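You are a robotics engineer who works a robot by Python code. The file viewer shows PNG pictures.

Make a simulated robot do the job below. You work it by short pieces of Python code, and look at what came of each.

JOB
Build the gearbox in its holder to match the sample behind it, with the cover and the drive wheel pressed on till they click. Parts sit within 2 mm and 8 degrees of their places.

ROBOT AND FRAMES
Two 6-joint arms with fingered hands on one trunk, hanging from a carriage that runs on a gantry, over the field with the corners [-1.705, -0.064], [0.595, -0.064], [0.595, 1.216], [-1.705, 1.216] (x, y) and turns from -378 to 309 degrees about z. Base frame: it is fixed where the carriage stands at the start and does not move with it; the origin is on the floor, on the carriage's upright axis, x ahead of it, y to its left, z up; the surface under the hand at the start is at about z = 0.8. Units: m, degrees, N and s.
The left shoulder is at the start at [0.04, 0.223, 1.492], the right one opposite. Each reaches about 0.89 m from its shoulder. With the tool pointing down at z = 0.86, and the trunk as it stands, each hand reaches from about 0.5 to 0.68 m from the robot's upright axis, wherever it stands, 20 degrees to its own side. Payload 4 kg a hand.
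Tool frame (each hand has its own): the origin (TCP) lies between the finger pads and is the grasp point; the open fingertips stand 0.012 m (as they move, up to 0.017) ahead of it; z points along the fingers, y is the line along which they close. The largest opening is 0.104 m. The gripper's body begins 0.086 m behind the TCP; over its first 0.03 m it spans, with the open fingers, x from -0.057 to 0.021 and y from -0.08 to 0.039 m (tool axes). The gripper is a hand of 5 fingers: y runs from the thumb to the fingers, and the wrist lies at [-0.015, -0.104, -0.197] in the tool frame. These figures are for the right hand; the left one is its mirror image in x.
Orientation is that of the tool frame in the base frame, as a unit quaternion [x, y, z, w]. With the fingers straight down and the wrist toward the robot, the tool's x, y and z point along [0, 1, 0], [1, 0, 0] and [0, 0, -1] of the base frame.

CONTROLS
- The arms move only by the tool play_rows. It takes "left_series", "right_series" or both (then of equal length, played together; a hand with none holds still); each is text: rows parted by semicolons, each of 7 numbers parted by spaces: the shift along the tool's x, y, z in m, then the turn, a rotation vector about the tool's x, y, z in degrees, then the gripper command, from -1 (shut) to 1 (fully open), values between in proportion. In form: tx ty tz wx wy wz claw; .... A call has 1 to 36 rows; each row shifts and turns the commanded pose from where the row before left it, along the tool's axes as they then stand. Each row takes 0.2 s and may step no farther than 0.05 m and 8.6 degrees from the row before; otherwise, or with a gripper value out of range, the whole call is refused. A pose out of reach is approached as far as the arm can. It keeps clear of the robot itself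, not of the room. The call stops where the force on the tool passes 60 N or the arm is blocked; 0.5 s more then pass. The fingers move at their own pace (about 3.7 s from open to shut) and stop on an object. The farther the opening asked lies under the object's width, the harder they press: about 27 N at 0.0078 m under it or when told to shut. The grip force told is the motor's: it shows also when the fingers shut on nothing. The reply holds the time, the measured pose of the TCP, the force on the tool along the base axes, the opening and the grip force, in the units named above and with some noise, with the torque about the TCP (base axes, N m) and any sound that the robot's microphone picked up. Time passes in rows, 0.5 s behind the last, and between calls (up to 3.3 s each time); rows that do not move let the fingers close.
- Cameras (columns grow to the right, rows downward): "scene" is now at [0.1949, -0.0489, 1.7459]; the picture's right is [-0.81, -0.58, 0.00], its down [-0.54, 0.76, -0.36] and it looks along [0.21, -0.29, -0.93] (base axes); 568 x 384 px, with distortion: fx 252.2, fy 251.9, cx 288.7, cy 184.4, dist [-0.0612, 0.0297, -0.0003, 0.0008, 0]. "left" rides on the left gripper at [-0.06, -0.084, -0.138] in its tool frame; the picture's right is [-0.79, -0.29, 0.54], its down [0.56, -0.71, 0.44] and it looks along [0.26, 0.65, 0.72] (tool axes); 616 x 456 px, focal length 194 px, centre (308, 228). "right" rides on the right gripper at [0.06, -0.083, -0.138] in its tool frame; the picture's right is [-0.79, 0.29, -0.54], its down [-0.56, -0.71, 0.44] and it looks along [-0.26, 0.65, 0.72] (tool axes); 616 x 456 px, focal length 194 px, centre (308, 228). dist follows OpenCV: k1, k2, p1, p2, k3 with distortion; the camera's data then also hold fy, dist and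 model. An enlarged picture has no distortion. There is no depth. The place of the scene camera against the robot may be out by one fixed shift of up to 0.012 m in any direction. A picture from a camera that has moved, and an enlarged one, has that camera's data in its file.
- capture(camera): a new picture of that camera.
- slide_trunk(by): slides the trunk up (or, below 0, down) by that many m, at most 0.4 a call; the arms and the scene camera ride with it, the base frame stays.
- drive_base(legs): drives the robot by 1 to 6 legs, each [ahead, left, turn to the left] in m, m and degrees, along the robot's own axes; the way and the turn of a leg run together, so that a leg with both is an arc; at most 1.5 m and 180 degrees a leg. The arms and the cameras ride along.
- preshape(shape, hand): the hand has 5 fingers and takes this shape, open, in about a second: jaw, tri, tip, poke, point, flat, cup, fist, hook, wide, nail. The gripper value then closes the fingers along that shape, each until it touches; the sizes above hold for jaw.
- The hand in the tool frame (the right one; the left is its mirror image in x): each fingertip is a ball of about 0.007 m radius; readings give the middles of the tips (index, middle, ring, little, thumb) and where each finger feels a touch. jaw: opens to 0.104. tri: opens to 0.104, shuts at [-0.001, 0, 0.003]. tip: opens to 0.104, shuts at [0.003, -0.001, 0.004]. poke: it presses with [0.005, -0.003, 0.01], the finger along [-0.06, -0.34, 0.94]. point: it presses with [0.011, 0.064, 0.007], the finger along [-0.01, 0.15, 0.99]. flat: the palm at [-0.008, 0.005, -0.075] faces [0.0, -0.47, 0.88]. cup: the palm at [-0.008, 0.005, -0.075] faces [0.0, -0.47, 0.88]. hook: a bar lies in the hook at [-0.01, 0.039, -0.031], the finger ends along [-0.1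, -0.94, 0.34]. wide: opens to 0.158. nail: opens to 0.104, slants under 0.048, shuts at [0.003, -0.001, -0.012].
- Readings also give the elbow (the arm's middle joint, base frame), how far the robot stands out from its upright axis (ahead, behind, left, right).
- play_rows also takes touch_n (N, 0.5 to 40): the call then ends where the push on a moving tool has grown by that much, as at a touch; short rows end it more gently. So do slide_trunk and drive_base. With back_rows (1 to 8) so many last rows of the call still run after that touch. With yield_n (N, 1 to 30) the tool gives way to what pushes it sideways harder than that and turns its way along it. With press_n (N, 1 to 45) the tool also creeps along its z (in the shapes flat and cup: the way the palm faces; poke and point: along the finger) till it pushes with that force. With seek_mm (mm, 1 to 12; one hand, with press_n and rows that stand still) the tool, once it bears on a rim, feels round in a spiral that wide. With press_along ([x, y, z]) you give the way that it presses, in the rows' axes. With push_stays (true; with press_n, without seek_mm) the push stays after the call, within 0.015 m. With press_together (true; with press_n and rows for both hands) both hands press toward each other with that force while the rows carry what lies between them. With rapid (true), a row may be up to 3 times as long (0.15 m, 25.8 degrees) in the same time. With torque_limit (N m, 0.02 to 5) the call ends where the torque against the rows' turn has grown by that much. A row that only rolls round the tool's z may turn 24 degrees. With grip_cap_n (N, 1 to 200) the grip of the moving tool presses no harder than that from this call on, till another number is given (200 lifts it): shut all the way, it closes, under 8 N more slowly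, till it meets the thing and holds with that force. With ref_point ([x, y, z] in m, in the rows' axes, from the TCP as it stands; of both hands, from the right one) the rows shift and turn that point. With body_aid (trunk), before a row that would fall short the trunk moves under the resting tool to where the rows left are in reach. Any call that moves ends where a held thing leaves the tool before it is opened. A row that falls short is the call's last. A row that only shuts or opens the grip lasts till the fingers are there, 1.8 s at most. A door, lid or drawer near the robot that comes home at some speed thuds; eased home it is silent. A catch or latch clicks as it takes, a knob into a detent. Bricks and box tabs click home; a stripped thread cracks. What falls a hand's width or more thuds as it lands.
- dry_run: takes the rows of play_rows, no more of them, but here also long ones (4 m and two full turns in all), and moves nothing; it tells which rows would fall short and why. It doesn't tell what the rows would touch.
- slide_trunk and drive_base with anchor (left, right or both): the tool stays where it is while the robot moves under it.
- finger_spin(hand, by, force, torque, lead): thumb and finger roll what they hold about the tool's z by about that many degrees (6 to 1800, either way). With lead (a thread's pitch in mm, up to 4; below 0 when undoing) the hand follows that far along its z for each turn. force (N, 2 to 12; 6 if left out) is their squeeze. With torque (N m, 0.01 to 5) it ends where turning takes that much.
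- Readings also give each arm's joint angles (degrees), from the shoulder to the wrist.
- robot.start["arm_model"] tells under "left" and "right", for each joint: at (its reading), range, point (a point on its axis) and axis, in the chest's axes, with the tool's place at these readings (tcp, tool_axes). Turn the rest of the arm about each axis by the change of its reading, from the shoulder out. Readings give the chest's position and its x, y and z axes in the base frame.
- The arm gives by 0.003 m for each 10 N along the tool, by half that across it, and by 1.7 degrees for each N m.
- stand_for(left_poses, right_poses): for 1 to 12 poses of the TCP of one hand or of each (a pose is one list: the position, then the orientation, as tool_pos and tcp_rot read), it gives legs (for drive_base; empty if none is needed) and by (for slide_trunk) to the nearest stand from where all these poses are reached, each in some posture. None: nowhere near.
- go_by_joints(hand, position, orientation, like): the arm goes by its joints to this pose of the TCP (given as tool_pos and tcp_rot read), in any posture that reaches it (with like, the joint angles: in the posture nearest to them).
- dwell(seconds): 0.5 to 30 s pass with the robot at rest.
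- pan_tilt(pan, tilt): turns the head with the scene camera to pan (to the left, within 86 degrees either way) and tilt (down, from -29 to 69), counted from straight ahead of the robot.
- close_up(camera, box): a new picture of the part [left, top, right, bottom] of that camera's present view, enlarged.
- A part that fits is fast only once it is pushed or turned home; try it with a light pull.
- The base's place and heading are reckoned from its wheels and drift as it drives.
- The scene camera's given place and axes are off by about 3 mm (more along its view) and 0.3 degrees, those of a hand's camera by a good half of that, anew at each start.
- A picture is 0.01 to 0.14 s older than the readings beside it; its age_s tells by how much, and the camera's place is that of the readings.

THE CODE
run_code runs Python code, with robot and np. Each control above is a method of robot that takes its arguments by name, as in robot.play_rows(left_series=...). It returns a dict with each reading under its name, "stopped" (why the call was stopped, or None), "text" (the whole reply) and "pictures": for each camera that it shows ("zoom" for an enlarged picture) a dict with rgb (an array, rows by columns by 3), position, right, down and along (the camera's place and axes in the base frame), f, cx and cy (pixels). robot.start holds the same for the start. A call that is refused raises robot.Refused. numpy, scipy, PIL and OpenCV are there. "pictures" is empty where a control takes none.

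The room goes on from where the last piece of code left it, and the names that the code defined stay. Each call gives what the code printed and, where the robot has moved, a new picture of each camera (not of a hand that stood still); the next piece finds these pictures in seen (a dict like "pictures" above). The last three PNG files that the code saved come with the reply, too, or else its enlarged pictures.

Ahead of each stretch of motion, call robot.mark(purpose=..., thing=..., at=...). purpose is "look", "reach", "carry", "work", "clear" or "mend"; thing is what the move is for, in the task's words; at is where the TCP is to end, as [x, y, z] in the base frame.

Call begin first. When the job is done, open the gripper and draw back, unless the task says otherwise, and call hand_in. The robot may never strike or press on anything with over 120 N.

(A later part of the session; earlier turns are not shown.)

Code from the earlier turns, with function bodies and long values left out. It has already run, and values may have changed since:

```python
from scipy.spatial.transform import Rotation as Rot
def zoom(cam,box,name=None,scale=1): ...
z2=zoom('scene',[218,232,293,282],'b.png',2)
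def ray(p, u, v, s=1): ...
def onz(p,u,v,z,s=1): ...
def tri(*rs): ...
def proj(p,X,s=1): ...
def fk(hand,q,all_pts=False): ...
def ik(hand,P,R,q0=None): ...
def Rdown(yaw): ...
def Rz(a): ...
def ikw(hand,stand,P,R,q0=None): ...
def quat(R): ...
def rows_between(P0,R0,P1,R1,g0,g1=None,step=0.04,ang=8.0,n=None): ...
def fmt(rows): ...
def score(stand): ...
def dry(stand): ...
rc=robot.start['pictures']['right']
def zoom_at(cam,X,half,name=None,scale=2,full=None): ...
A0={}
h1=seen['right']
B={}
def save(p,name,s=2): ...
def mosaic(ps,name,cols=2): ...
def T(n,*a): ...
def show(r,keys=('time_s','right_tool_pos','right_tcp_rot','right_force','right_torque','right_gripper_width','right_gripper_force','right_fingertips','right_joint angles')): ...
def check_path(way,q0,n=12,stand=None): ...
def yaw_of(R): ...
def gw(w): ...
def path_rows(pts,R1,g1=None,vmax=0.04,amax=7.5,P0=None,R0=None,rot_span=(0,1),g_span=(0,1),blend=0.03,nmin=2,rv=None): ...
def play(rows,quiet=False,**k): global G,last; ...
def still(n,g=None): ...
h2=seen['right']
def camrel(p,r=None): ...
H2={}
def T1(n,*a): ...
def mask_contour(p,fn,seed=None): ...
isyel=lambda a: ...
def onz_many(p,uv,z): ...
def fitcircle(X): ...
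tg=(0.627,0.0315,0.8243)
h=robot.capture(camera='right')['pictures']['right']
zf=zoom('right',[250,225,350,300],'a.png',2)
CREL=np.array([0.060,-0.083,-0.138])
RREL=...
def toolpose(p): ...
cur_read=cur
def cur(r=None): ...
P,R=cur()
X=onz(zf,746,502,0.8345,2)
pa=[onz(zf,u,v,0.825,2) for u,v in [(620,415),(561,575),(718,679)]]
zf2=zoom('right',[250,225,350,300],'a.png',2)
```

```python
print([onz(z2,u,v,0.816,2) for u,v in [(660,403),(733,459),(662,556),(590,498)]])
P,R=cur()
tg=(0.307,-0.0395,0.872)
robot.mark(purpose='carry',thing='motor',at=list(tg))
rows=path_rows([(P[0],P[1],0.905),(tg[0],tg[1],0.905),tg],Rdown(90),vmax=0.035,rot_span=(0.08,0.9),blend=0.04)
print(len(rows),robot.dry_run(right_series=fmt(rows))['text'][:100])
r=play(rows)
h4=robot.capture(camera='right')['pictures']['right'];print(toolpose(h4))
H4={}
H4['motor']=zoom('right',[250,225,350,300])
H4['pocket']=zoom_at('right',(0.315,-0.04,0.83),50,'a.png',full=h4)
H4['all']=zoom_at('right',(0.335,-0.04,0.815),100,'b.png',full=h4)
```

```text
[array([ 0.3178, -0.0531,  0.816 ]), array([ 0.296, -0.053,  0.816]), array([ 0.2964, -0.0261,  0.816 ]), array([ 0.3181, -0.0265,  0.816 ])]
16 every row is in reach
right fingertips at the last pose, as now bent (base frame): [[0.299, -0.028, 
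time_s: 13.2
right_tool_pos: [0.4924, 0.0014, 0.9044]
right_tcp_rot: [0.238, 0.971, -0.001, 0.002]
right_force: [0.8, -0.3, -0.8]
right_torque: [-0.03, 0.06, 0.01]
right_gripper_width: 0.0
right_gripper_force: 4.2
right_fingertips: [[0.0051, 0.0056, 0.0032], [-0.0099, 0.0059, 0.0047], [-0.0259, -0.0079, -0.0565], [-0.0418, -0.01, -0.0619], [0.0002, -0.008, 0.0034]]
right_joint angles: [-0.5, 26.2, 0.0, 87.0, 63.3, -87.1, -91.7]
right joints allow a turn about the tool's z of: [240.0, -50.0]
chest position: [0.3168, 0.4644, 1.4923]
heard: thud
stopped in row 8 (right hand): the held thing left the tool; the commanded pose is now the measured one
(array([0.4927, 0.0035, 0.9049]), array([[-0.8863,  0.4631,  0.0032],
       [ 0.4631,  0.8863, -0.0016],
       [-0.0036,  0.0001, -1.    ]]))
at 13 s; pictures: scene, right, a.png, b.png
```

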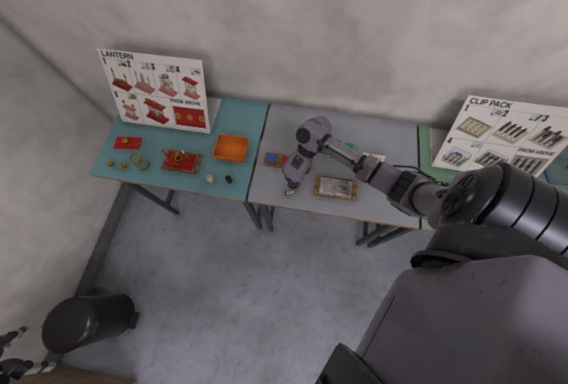

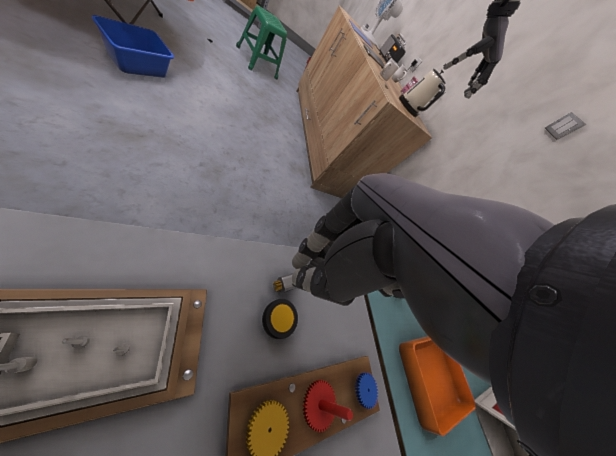

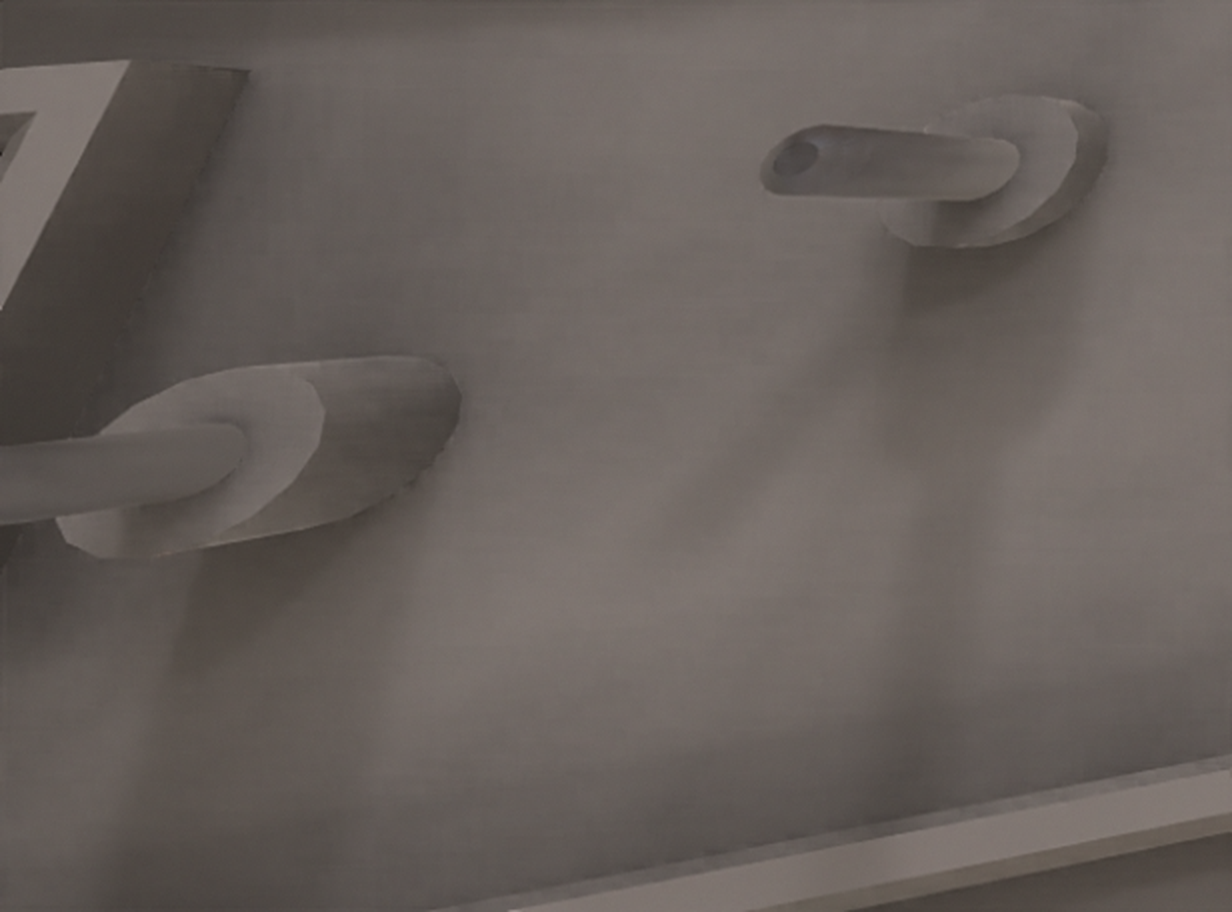

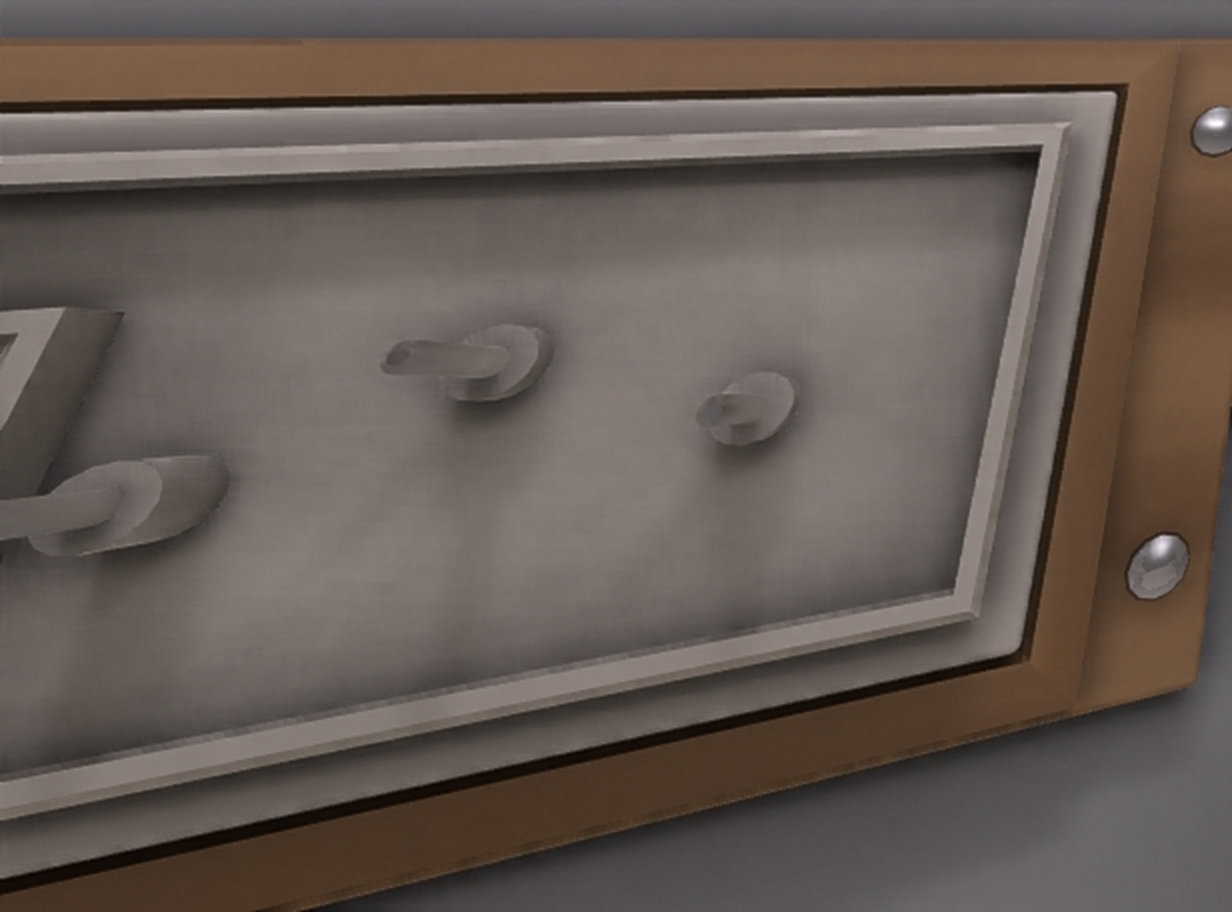

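```python
s4=seen['scene']
H4['motor']=zoom('right',[258,262,318,307],'a.png',2)
H4['wheel']=zoom('right',[250,295,310,342])
H4['board']=zoom('right',[225,345,385,456],'c.png',2)
B['motor2']=zoom_at('scene',(0.53,0.02,0.81),16,full=s4)
B['holder2']=zoom_at('scene',(0.343,-0.04,0.81),26,'b.png',full=s4)
print(onz(h4,285,283,0.8075))
```

```text
[0.5251 0.0142 0.8075]
at 13 s; pictures: a.png, c.png, b.png
```

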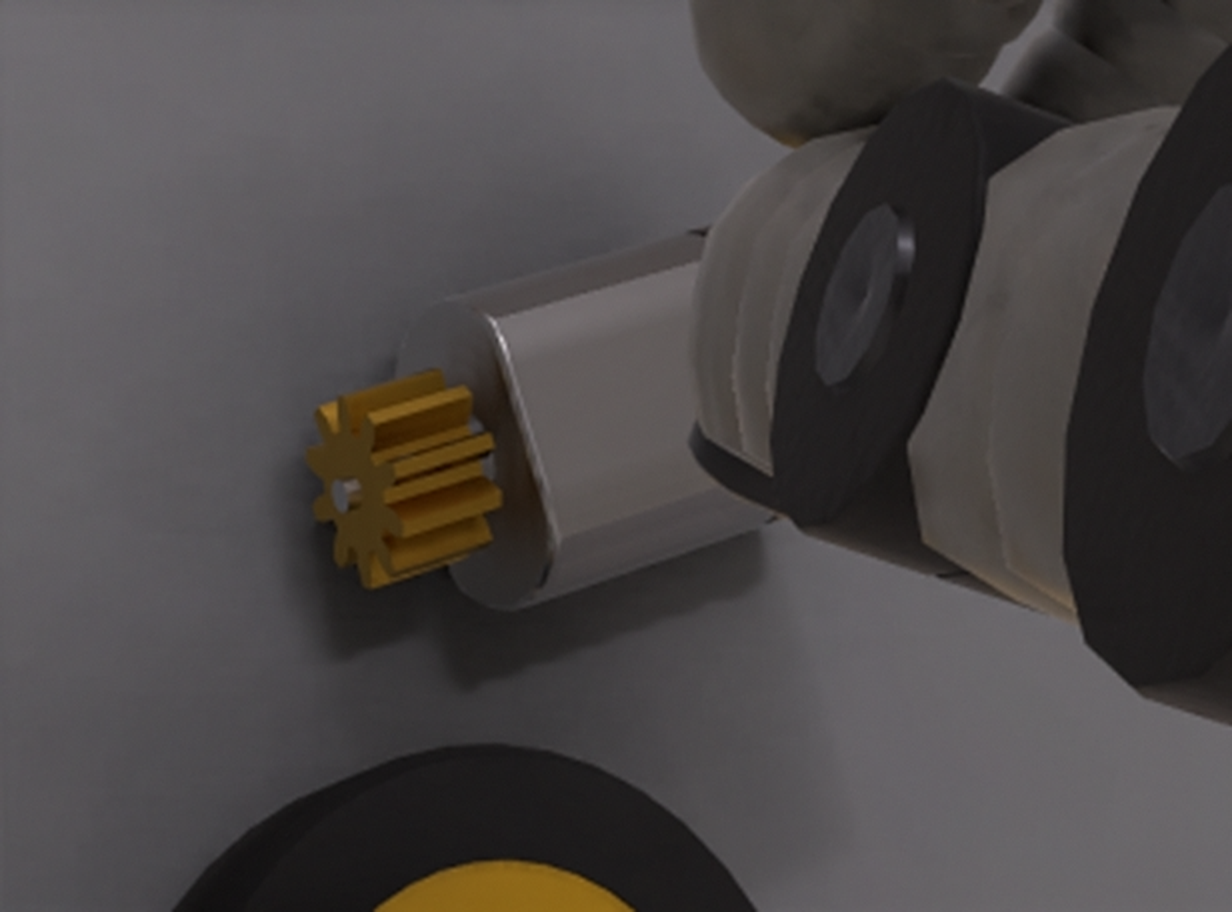

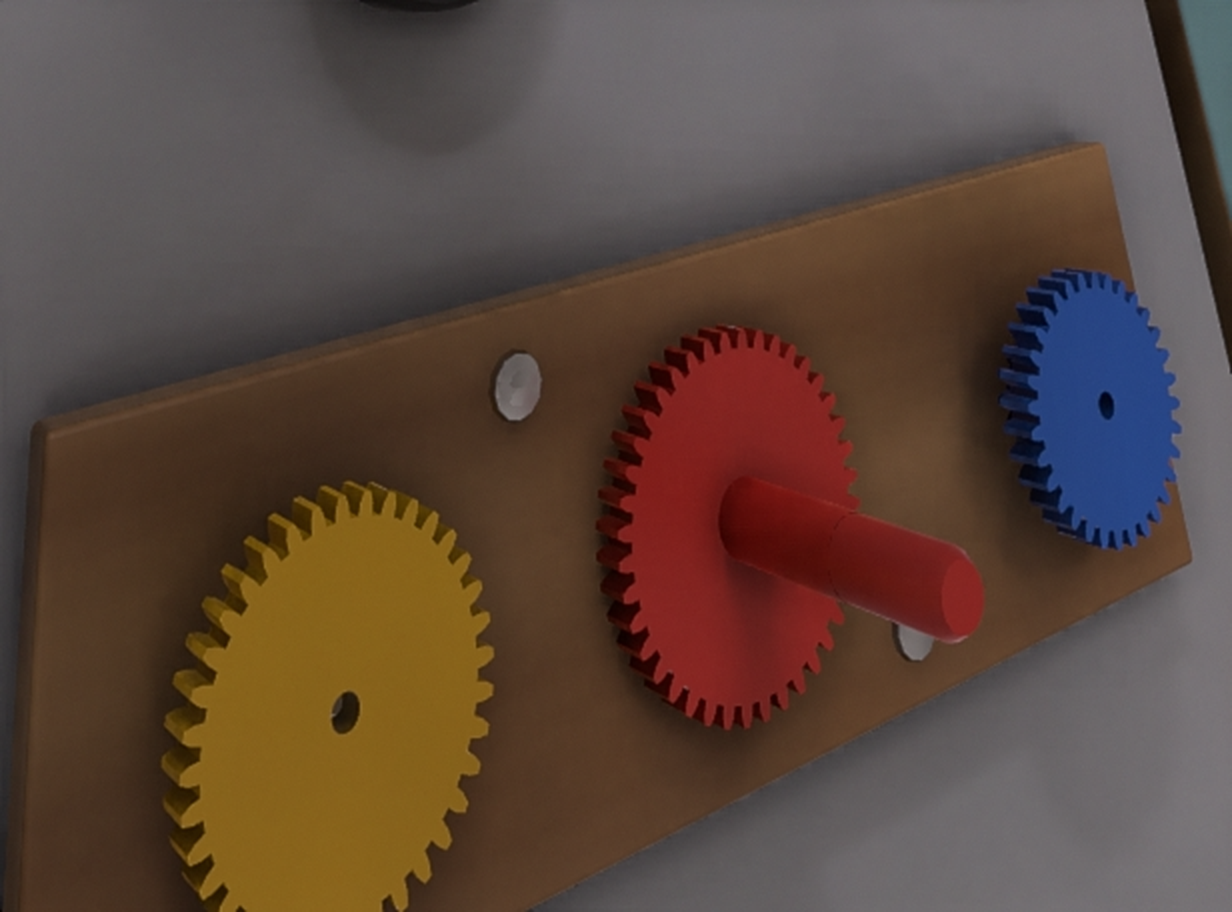

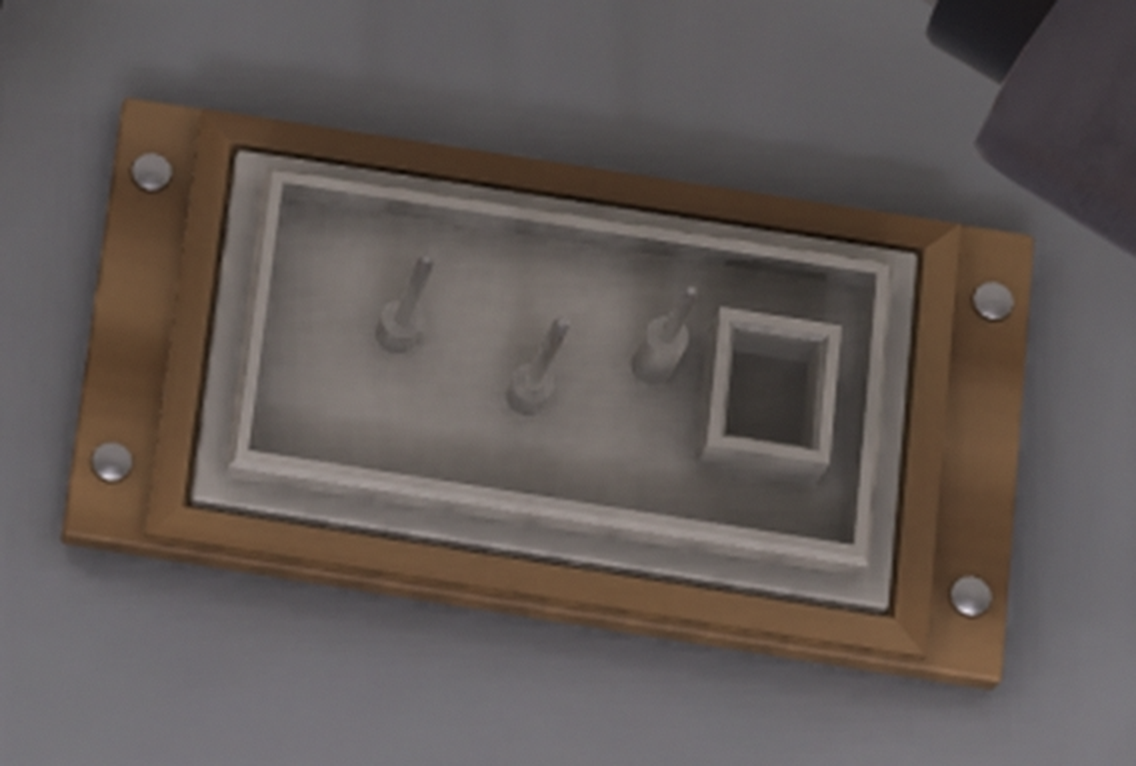

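```python
m=H4['motor']
a=onz(m,497,320,0.815,2);b=onz(m,556,542,0.815,2);a2=onz(m,690,265,0.815,2);b2=onz(m,730,489,0.815,2);tip=onz(m,339,495,0.8075,2)
print(a,b,np.linalg.norm(a-b),'tip',tip)
ang=lambda v:np.degrees(np.arctan2(v[1],v[0]))
print(ang(a-a2),ang(b-b2),ang(tip-(a+b)/2),ang(a-b))
print('wheel',fitcircle(onz_many(H4['wheel'],mask_contour(H4['wheel'],isyel),0.813)))
b2_=B['holder2'];hi=A0['holder_in']
T('pin red',(hi,367,203),(b2_,425,261));T('pin yel',(hi,471,361),(b2_,561,322));T('pin blue',(hi,645,397),(b2_,691,292))
T('pocket',(hi,757,406),(b2_,721,308));T('pocket',(hi,885,502),(b2_,841,327));T('pocket',(hi,763,666),(b2_,830,463));T('pocket',(hi,638,568),(b2_,705,445))
T('plate',(z2,432,111),(b2_,236,150));T('plate',(z2,841,420),(b2_,917,252));T('plate',(z2,666,675),(b2_,888,609));T('plate',(z2,248,354),(b2_,191,503))
T('screw1',(z2,369,99),(b2_,151,172));T('screw2',(z2,218,297),(b2_,112,462));T('screw3',(z2,879,481),(b2_,993,300));T('screw4',(z2,731,693),(b2_,971,596))
ha=H4['all']
T('yel pin h',(ha,397,355),(b2_,561,322));T('red pin h',(ha,712,413),(b2_,425,261));T('plate h',(ha,1117,93),(b2_,191,503));T('pocket h',(ha,66,307),(b2_,705,445))
save(B['motor2'],'a.png')
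```

```text
[0.5173 0.0191 0.815 ] [0.5207 0.0052 0.815 ] 0.014308668485620533 tip [0.5094 0.0096 0.8075]
-163.98624840115087 -165.1531296433328 -165.1416752508402 103.72157512417985
wheel (array([ 0.5166, -0.0283]), np.float64(0.014902297933868117), np.float64(4.621697287237654e-05))
pin red [ 0.3753 -0.0436  0.8421] [0.8502 0.8502]
pin yel [ 0.3504 -0.0355  0.8433] [0.8658 0.8658]
pin blue [ 0.3283 -0.0455  0.8425] [0.7325 0.7325]
pocket [ 0.3186 -0.0535  0.8179] [0.9053 0.9053]
pocket [ 0.2965 -0.0538  0.8171] [1.021 1.021]
pocket [ 0.2968 -0.0268  0.8185] [0.793 0.793]
pocket [ 0.3189 -0.027   0.8171] [0.8968 0.8968]
plate [ 0.4085 -0.0758  0.8041] [0.7922 0.7922]
plate [ 0.2821 -0.0757  0.8062] [0.8042 0.8042]
plate [ 0.2814 -0.0059  0.8047] [0.9568 0.9568]
plate [ 0.4081 -0.0049  0.8049] [0.8993 0.8993]
screw1 [ 0.4234 -0.0692  0.803 ] [0.9132 0.9132]
screw2 [ 0.4231 -0.0109  0.8032] [0.9826 0.9826]
screw3 [ 0.2667 -0.0699  0.8028] [0.9268 0.9268]
screw4 [ 0.2666 -0.0115  0.8033] [0.8395 0.8395]
yel pin h [ 0.3521 -0.0331  0.8505] [0.0362 0.0362]
red pin h [ 0.3766 -0.0413  0.8487] [0.0211 0.0211]
plate h [ 0.4093 -0.0032  0.8112] [0.119 0.119]
pocket h [ 0.3208 -0.0246  0.8247] [0.0518 0.0518]
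at 13 s; pictures: a.png
```

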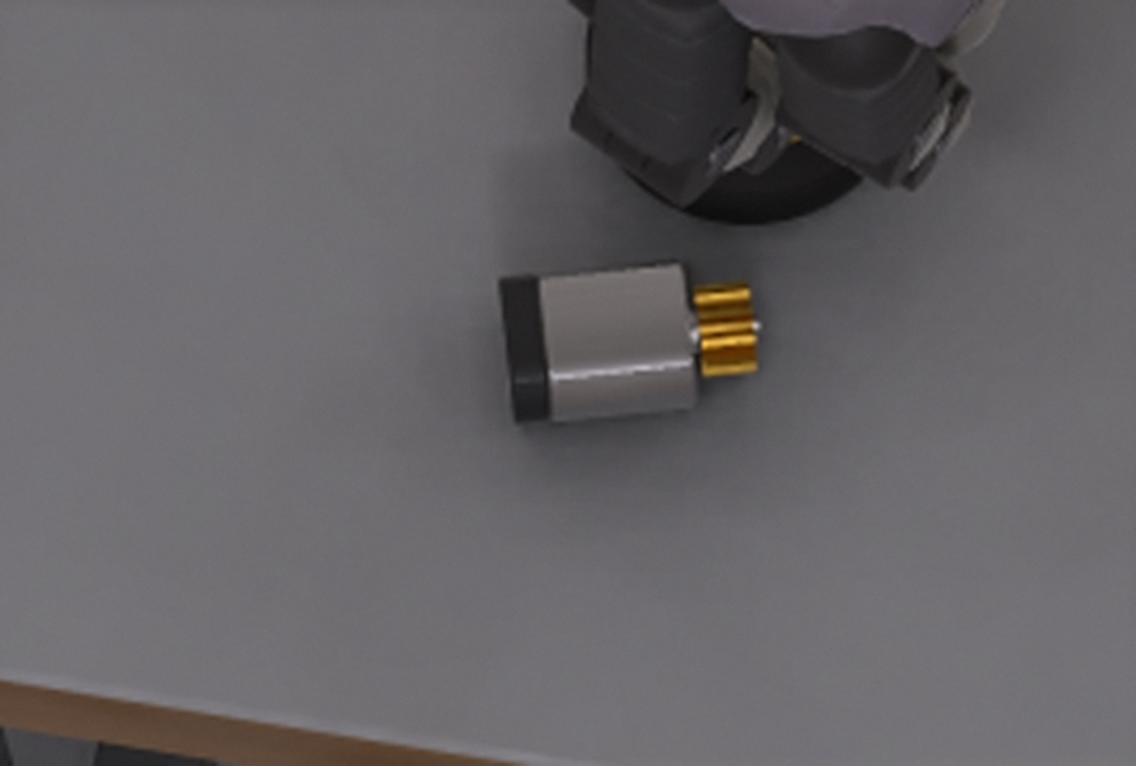

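```python
B['hand_tri']=zoom_at('scene',toolpose(h4)[0]+[0,0,0.04],32,'b.png',full=s4)
robot.mark(purpose='mend',thing='motor',at=[0.533,0.016,0.86])
r=robot.preshape(shape='tip',hand='right');last=r;show(r);G=1.0
B['hand_tip']=zoom_at('scene',toolpose(h4)[0]+[0,0,0.04],32,'a.png',full=s4)
```

```text
time_s: 14.1
right_tool_pos: [0.4925, 0.001, 0.9045]
right_tcp_rot: [0.239, 0.971, 0.0, 0.0]
right_force: [0.3, 0.1, -0.3]
right_torque: [0.02, -0.01, 0.0]
right_gripper_width: 0.0962
right_gripper_force: 0.0
right_fingertips: [[0.01, 0.0549, 0.0049], [-0.0099, -0.0067, -0.0437], [-0.0259, -0.0079, -0.0565], [-0.0418, -0.0088, -0.0614], [0.0, -0.0552, 0.0034]]
right_joint angles: [-0.4, 26.1, 0.0, 86.9, 63.2, -87.2, -91.6]
chest position: [0.3167, 0.4643, 1.4923]
at 15 s; pictures: scene, right, b.png, a.png
```

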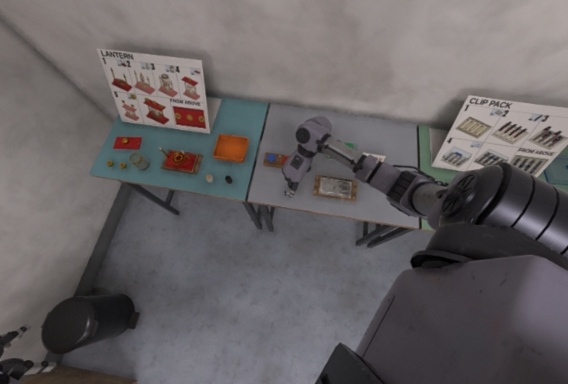

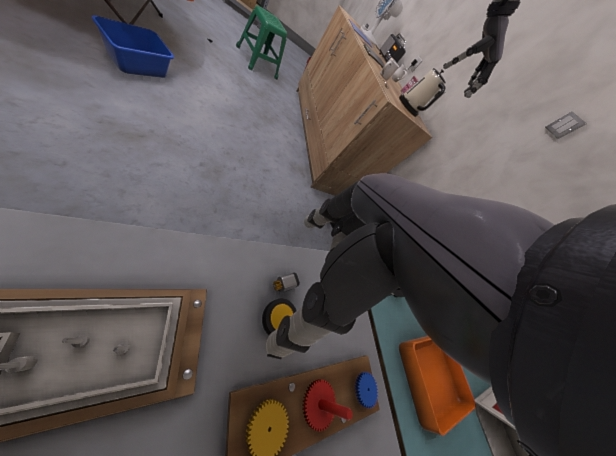

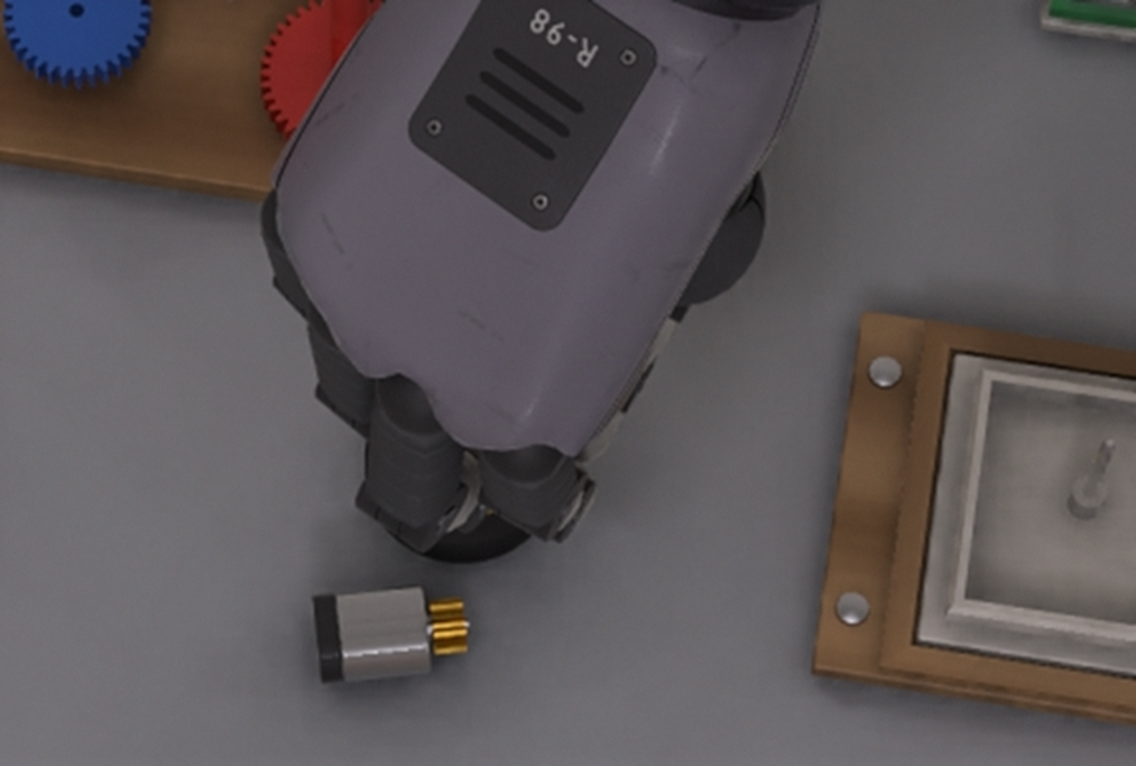

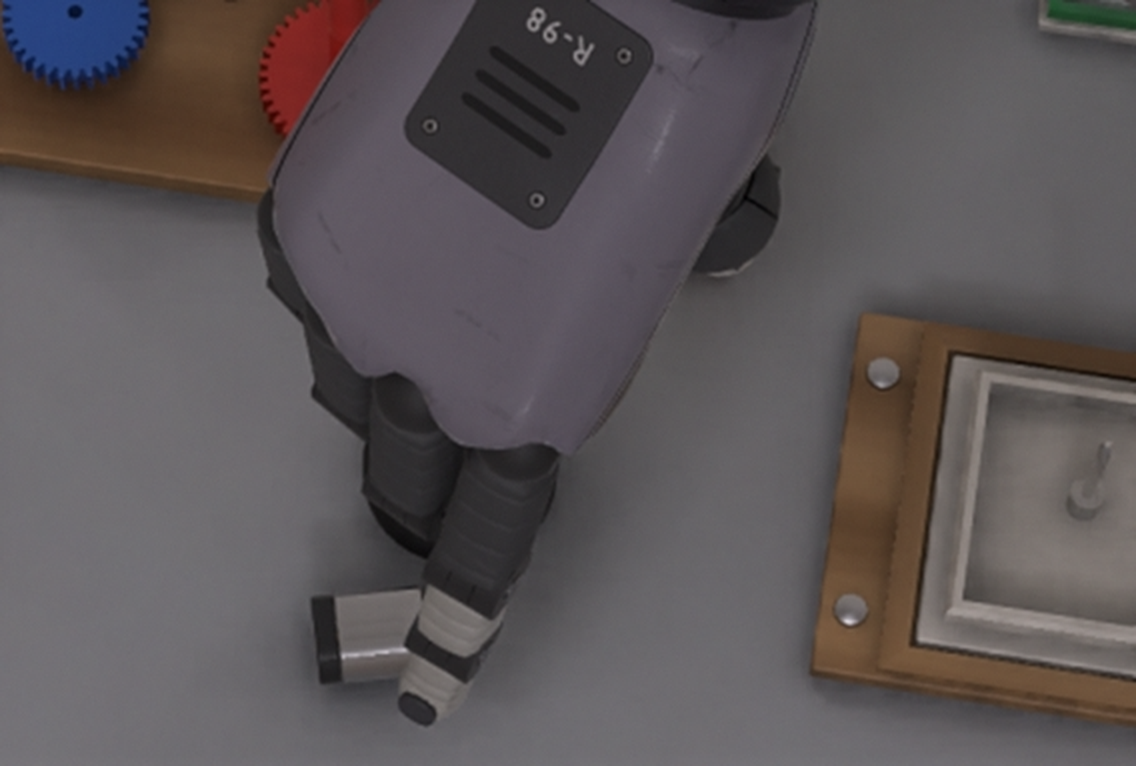

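```python
def Rtilt(yaw,t): return Rdown(yaw)@Rot.from_euler('y',-t,degrees=True).as_matrix()
def intool(p,u,v,axis,val,s=2):
    P,R=toolpose(p);o,d=ray(p,u,v,s);o=R.T@(o-P);d=R.T@d
    return o+d*(val-o[axis])/d[axis]
print('index DIP',intool(zf2,668,150,0,0.017),intool(zf,705,25,0,0.017),'tip',intool(zf2,625,365,0,0.007),intool(zf,668,238,0,0.0075))
print('thumb IP',intool(zf2,583,763,0,0.009),intool(zf2,815,765,0,0.012))
q0=last['right_joint angles']
for cz in (1.492,1.42,1.35,1.28):
  st=(0.3166,0.4643,-25.85,cz)
  qs,e,mg=ikw('right',st,(0.531,0.015,0.81),Rtilt(-75.3,-20),[-6,8,0,70,-11,-30,30])
  print(cz,'pick',qs.round(0),round(e,1))
  for ye in (-75,-55,-35,-15,5,25,45):
    q=qs.copy();em=0;mj=0;m5=99
    for s in np.linspace(0,1,19)[1:]:
        q2,e,mg=ikw('right',st,np.array((0.531,0.015,0.81))*(1-s)+s*np.array((0.575,0.0,0.818)),Rtilt(-75.3+(ye+75.3)*s,-20+88*s),q)
        mj=max(mj,abs(q2-q).max());q=q2;em=max(em,e);m5=min(m5,abs(q[5]))
    print('   ',ye,q.round(0),'err',round(em,1),'maxstep',round(mj),'min|q6|',round(m5))
```

```text
index DIP [ 0.017   0.0148 -0.0176] [ 0.017   0.0288 -0.0147] tip [0.007  0.0109 0.0013] [0.0075 0.023  0.0014]
thumb IP [ 0.009  -0.028  -0.0209] [ 0.012  -0.0371 -0.0519]
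1.492 pick [-13.   2.   0.  69. -40. -24.  90.] 0.0
    -75 [ 32. -10.   0.   2. -74. -77.  76.] err 65.8 maxstep 16 min|q6| 29
    -55 [ 27.  -9.   0.   2. -91. -71.  75.] err 40.1 maxstep 19 min|q6| 29
    -35 [  23.   -7.    0.    2. -110.  -66.   78.] err 14.6 maxstep 14 min|q6| 28
    -15 [   9.   -3.    0.   23. -127.  -53.   76.] err 0.0 maxstep 10 min|q6| 28
    5 [  -2.    4.    0.   41. -148.  -36.   87.] err 0.0 maxstep 12 min|q6| 27
    25 [  -7.    8.    0.   54. -164.  -23.   98.] err 31.1 maxstep 21 min|q6| 14
    45 [ -11.    9.    0.   64. -164.  -11.   90.] err 91.7 maxstep 71 min|q6| 1
1.42 pick [-18.   1.   0.  90. -26. -37.  73.] 0.0
    -75 [ 36. -11.   0.   2. -73. -87.  71.] err 29.2 maxstep 16 min|q6| 43
    -55 [ 31. -11.   0.   2. -89. -81.  70.] err 0.9 maxstep 20 min|q6| 42
    -35 [   7.  -10.    0.   40. -103.  -64.   52.] err 0.0 maxstep 6 min|q6| 42
    -15 [  -5.   -5.    0.   56. -114.  -44.   52.] err 0.0 maxstep 8 min|q6| 41
    5 [ -12.    3.    0.   66. -131.  -25.   67.] err 0.0 maxstep 13 min|q6| 25
    25 [ -16.   13.    0.   76. -164.  -11.  101.] err 13.9 maxstep 30 min|q6| 8
    45 [ -17.   18.    0.   88.  108.  -20. -172.] err 3.7 maxstep 34 min|q6| 12
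1.35 pick [-20.   1.   0. 106. -21. -50.  65.] 0.0
    -75 [ 33. -12.   0.  15. -73. -97.  59.] err 0.0 maxstep 15 min|q6| 55
    -55 [ 14. -13.   0.  45. -89. -82.  42.] err 0.0 maxstep 6 min|q6| 55
    -35 [  0. -13.   0.  63. -98. -62.  35.] err 0.0 maxstep 5 min|q6| 54
    -15 [ -11.   -9.    0.   75. -102.  -40.   33.] err 0.0 maxstep 8 min|q6| 40
    5 [ -18.    1.    0.   82. -109.  -20.   41.] err 0.0 maxstep 15 min|q6| 20
    25 [-21.  -2.   0.  94. -11.   0. -67.] err 6.2 maxstep 27 min|q6| 0
    45 [ -23.   18.    0.  105.   76.  -17. -139.] err 0.0 maxstep 29 min|q6| 17
1.28 pick [-20.   1.   0. 120. -18. -63.  59.] 0.0
    -75 [  24.  -13.    0.   45.  -79. -102.   39.] err 0.0 maxstep 7 min|q6| 67
    -55 [ 10. -16.   0.  64. -90. -83.  28.] err 0.0 maxstep 5 min|q6| 67
    -35 [ -3. -16.   0.  79. -94. -61.  20.] err 0.0 maxstep 6 min|q6| 61
    -15 [-13. -13.   0.  90. -92. -39.  14.] err 0.0 maxstep 7 min|q6| 39
    5 [-21.  -5.   0.  97. -81. -19.   5.] err 0.0 maxstep 13 min|q6| 19
    25 [-24.  -2.   0. 112.   1. -15. -80.] err 0.0 maxstep 15 min|q6| 15
    45 [ -27.   18.    0.  117.   50.  -20. -112.] err 0.0 maxstep 19 min|q6| 20
at 15 s; pictures: none, as the robot has not moved
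```

```python
uax=np.array([np.cos(np.radians(14.7)),np.sin(np.radians(14.7)),0])   # from pinion end to bottom
Mtop=np.array([0.519,0.0122,0.0075+0.8])
PC=np.array([0.0032,-0.0005,0.0037])  # pinch centre in tool
def Rp(yaw,t,sk=10.0): return Rtilt(yaw,t)@Rot.from_euler('z',sk,degrees=True).as_matrix()
R1=Rp(-75.3,-23)
print(R1@np.array([0.006,0.034,0])/0.0345, Rdown(-75.3)[:,1])
Gp=Mtop+uax*0.014
tg=Gp-R1@PC+[0,0,0.035]
P,R=cur()
rows=path_rows([(tg[0],tg[1],0.895),tg],R1,gw(0.03),vmax=0.03,amax=8.2,rot_span=(0,0.9),g_span=(0,0.4))
print(len(rows),robot.dry_run(right_series=fmt(rows))['text'])
robot.mark(purpose='mend',thing='motor',at=list(tg))
r=play(rows)
h5=robot.capture(camera='right')['pictures']['right'];print(toolpose(h5),tg)
H5={'motor':zoom_at('right',Gp,45,'a.png',full=h5)}
```

```text
[ 0.2541 -0.9679  0.0001] [ 0.2538 -0.9673  0.    ]
27 every row is in reach
right fingertips at the last pose, as now bent (base frame): [[0.544, -0.039, 0.84], [0.5, 0.012, 0.884], [0.482, 0.013, 0.886], [0.465, 0.014, 0.885], [0.522, 0.072, 0.847]]
time_s: 23.4
right_tool_pos: [0.5272, 0.0124, 0.8434]
right_tcp_rot: [0.979, 0.042, 0.194, -0.041]
right_force: [0.0, -0.2, 0.7]
right_torque: [0.03, -0.02, 0.02]
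right_gripper_width: 0.0299
right_gripper_force: 0.0
right_fingertips: [[0.0069, 0.0207, 0.004], [-0.0099, -0.0041, -0.0471], [-0.026, -0.0069, -0.0556], [-0.0417, -0.0096, -0.062], [0.0002, -0.0229, 0.0012]]
right_joint angles: [-15.2, 0.9, 0.0, 80.5, -32.3, -34.3, 89.1]
right joints allow a turn about the tool's z of: [120.0, -30.0]
chest position: [0.3167, 0.4643, 1.4923]
(array([0.528 , 0.0141, 0.845 ]), array([[ 0.9212,  0.0998,  0.3761],
       [ 0.0678, -0.9929,  0.0975],
       [ 0.3832, -0.0643, -0.9214]])) [0.5282 0.0147 0.8446]
at 23 s; pictures: scene, right, a.png
```

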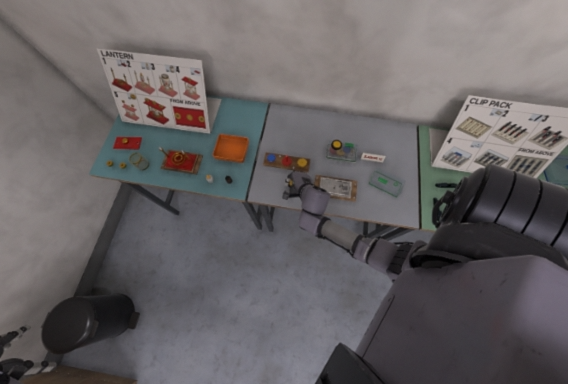

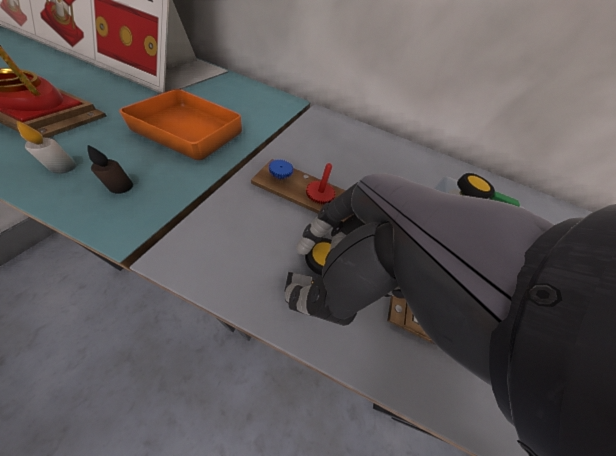

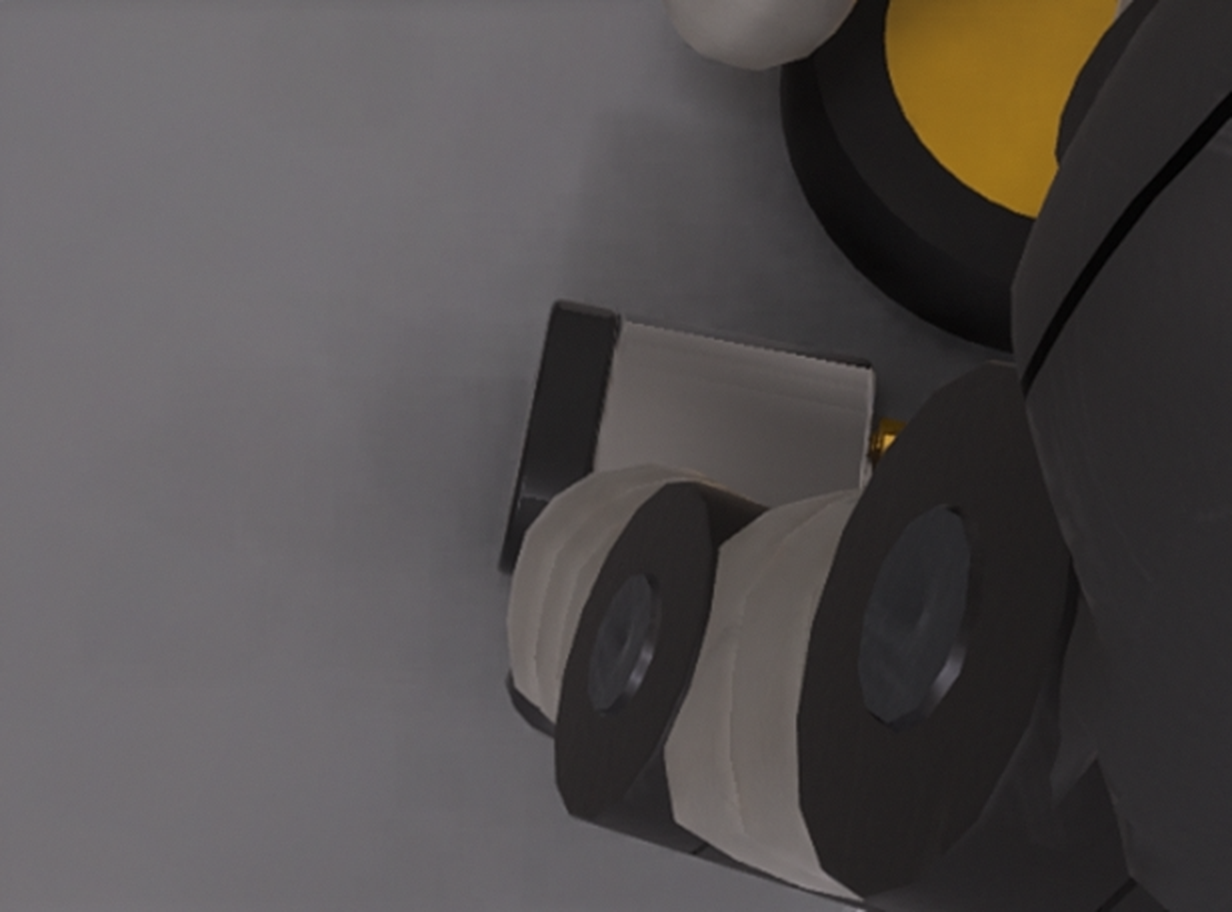

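```python
s5=seen['scene']
B['cover2']=zoom_at('scene',(0.143,-0.093,0.82),26,full=s5)
B['holder3']=zoom_at('scene',(0.343,-0.04,0.81),26,full=s5)
B['board2']=zoom_at('scene',(0.553,-0.119,0.82),28,full=s5)
B['hand5']=zoom_at('scene',(0.52,0.0,0.83),22,'b.png',full=s5)
H5['board']=zoom('right',[245,145,345,220],'a.png',2)
m=H5['motor'];vax=np.array([uax[1],-uax[0],0])
loc=lambda X:np.array([(X-Mtop)@uax,(X-Mtop)@vax,X[2]])
print('corners',[loc(onz(m,u,v,0.815,2)) for u,v in [(873,370),(555,305),(518,497)]])
P,R=cur()
print('tips',[loc(t) for t in (np.array(last['right_fingertips'])@R.T+P)[[0,4]]])
```

```text
corners [array([-0.0027,  0.0077,  0.815 ]), array([0.0214, 0.0073, 0.815 ]), array([ 0.0209, -0.0072,  0.815 ])]
tips [array([0.0138, 0.0221, 0.8426]), array([ 0.0134, -0.0221,  0.8455])]
at 23 s; pictures: b.png, a.png
```

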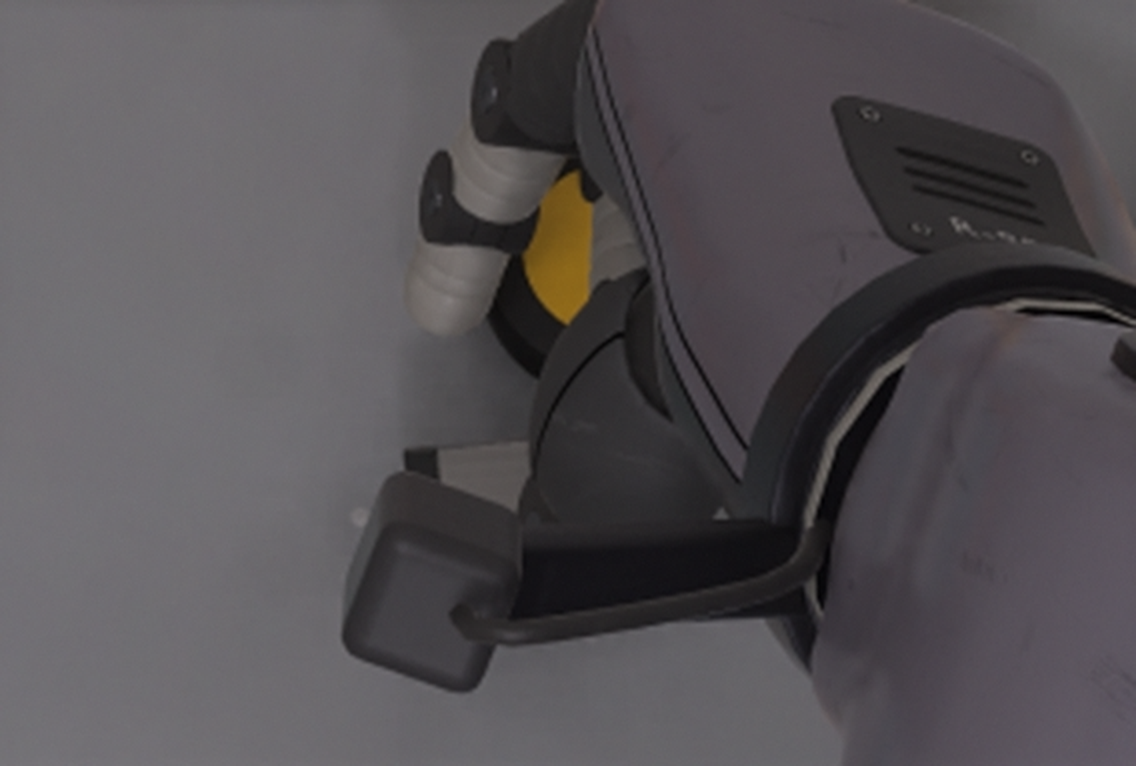

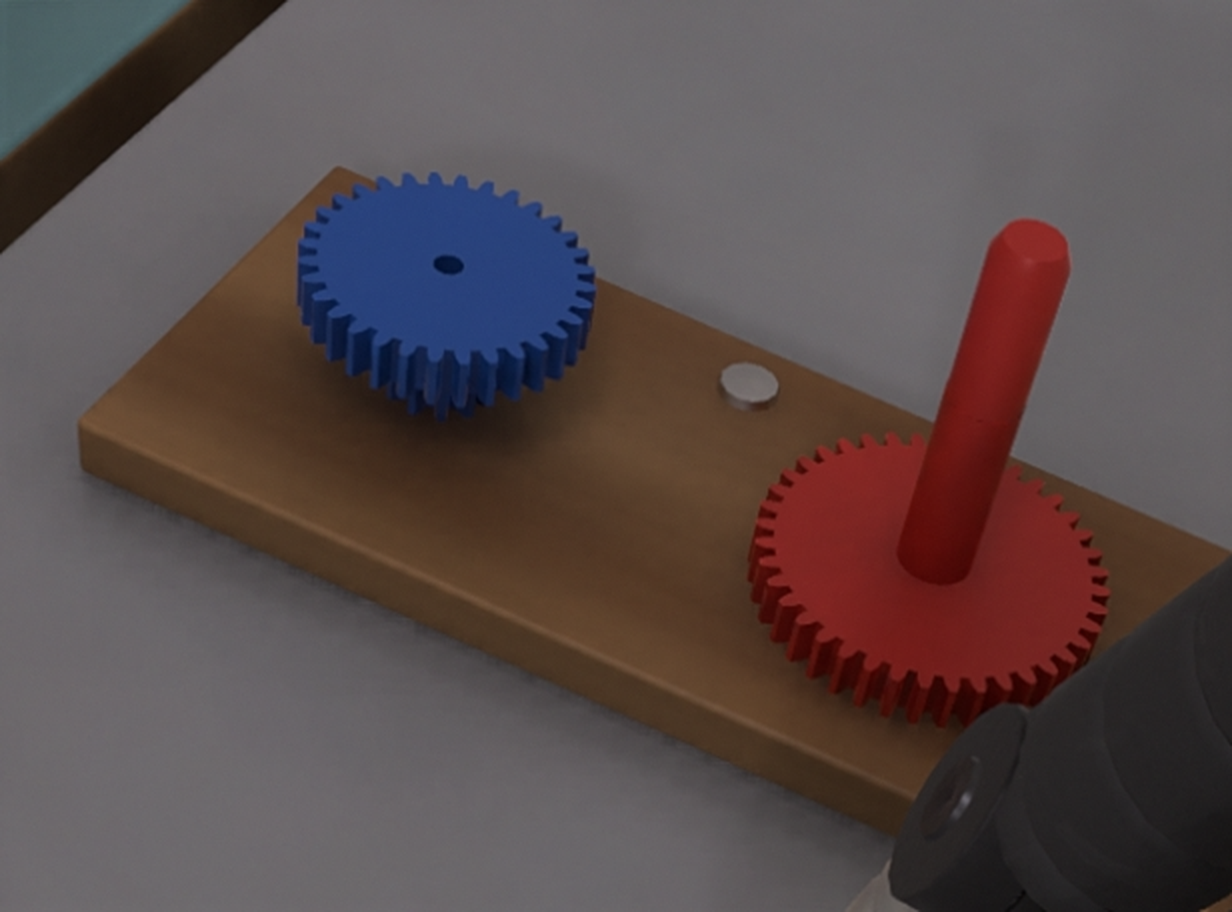

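```python
def wrows(ds,g=None,R=None):
    if R is None: R=cur()[1]
    return [list(R.T@np.array(d,float))+[0,0,0,G if g is None else g] for d in ds]
sh=-0.002*uax
ds=[sh/2+[0,0,-0.005]]*2+[[0,0,-0.005]]*3+[[0,0,-0.004],[0,0,-0.003],[0,0,-0.002],[0,0,-0.001],[0,0,-0.001]]
robot.mark(purpose='mend',thing='motor',at=list(P+np.sum(ds,0)))
r=play(wrows(ds,gw(0.026)),touch_n=2.5)
h6=robot.capture(camera='right')['pictures']['right'];print(toolpose(h6)[0])
H6={'motor':zoom('right',[250,225,350,300],'a.png',2)}
B['hand6']=zoom_at('scene',(0.52,0.0,0.815),16,'b.png',full=s5)
```

```text
time_s: 25.8
right_tool_pos: [0.5263, 0.0132, 0.8116]
right_tcp_rot: [0.979, 0.042, 0.195, -0.041]
right_force: [-0.1, 0.3, 0.8]
right_torque: [0.02, 0.04, -0.02]
right_gripper_width: 0.025
right_gripper_force: 0.1
right_fingertips: [[0.0076, 0.0191, 0.0037], [-0.0099, -0.0041, -0.0471], [-0.027, -0.0073, -0.0564], [-0.0425, -0.0089, -0.0618], [0.0001, -0.0218, 0.0033]]
right_touch: [[0.0029, 0.0208, 0.0119], -, -, -, -]
right_joint angles: [-12.7, 1.5, 0.0, 70.5, -38.7, -28.1, 97.3]
right joints allow a turn about the tool's z of: [120.0, -20.0]
chest position: [0.3167, 0.4643, 1.4923]
stopped in row 9 (right hand): the force on the tool changed by as much as was asked; the commanded pose now lies on the row's line, as far along as the tool got
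[0.5271 0.0138 0.8117]
at 26 s; pictures: scene, right, a.png, b.png
```

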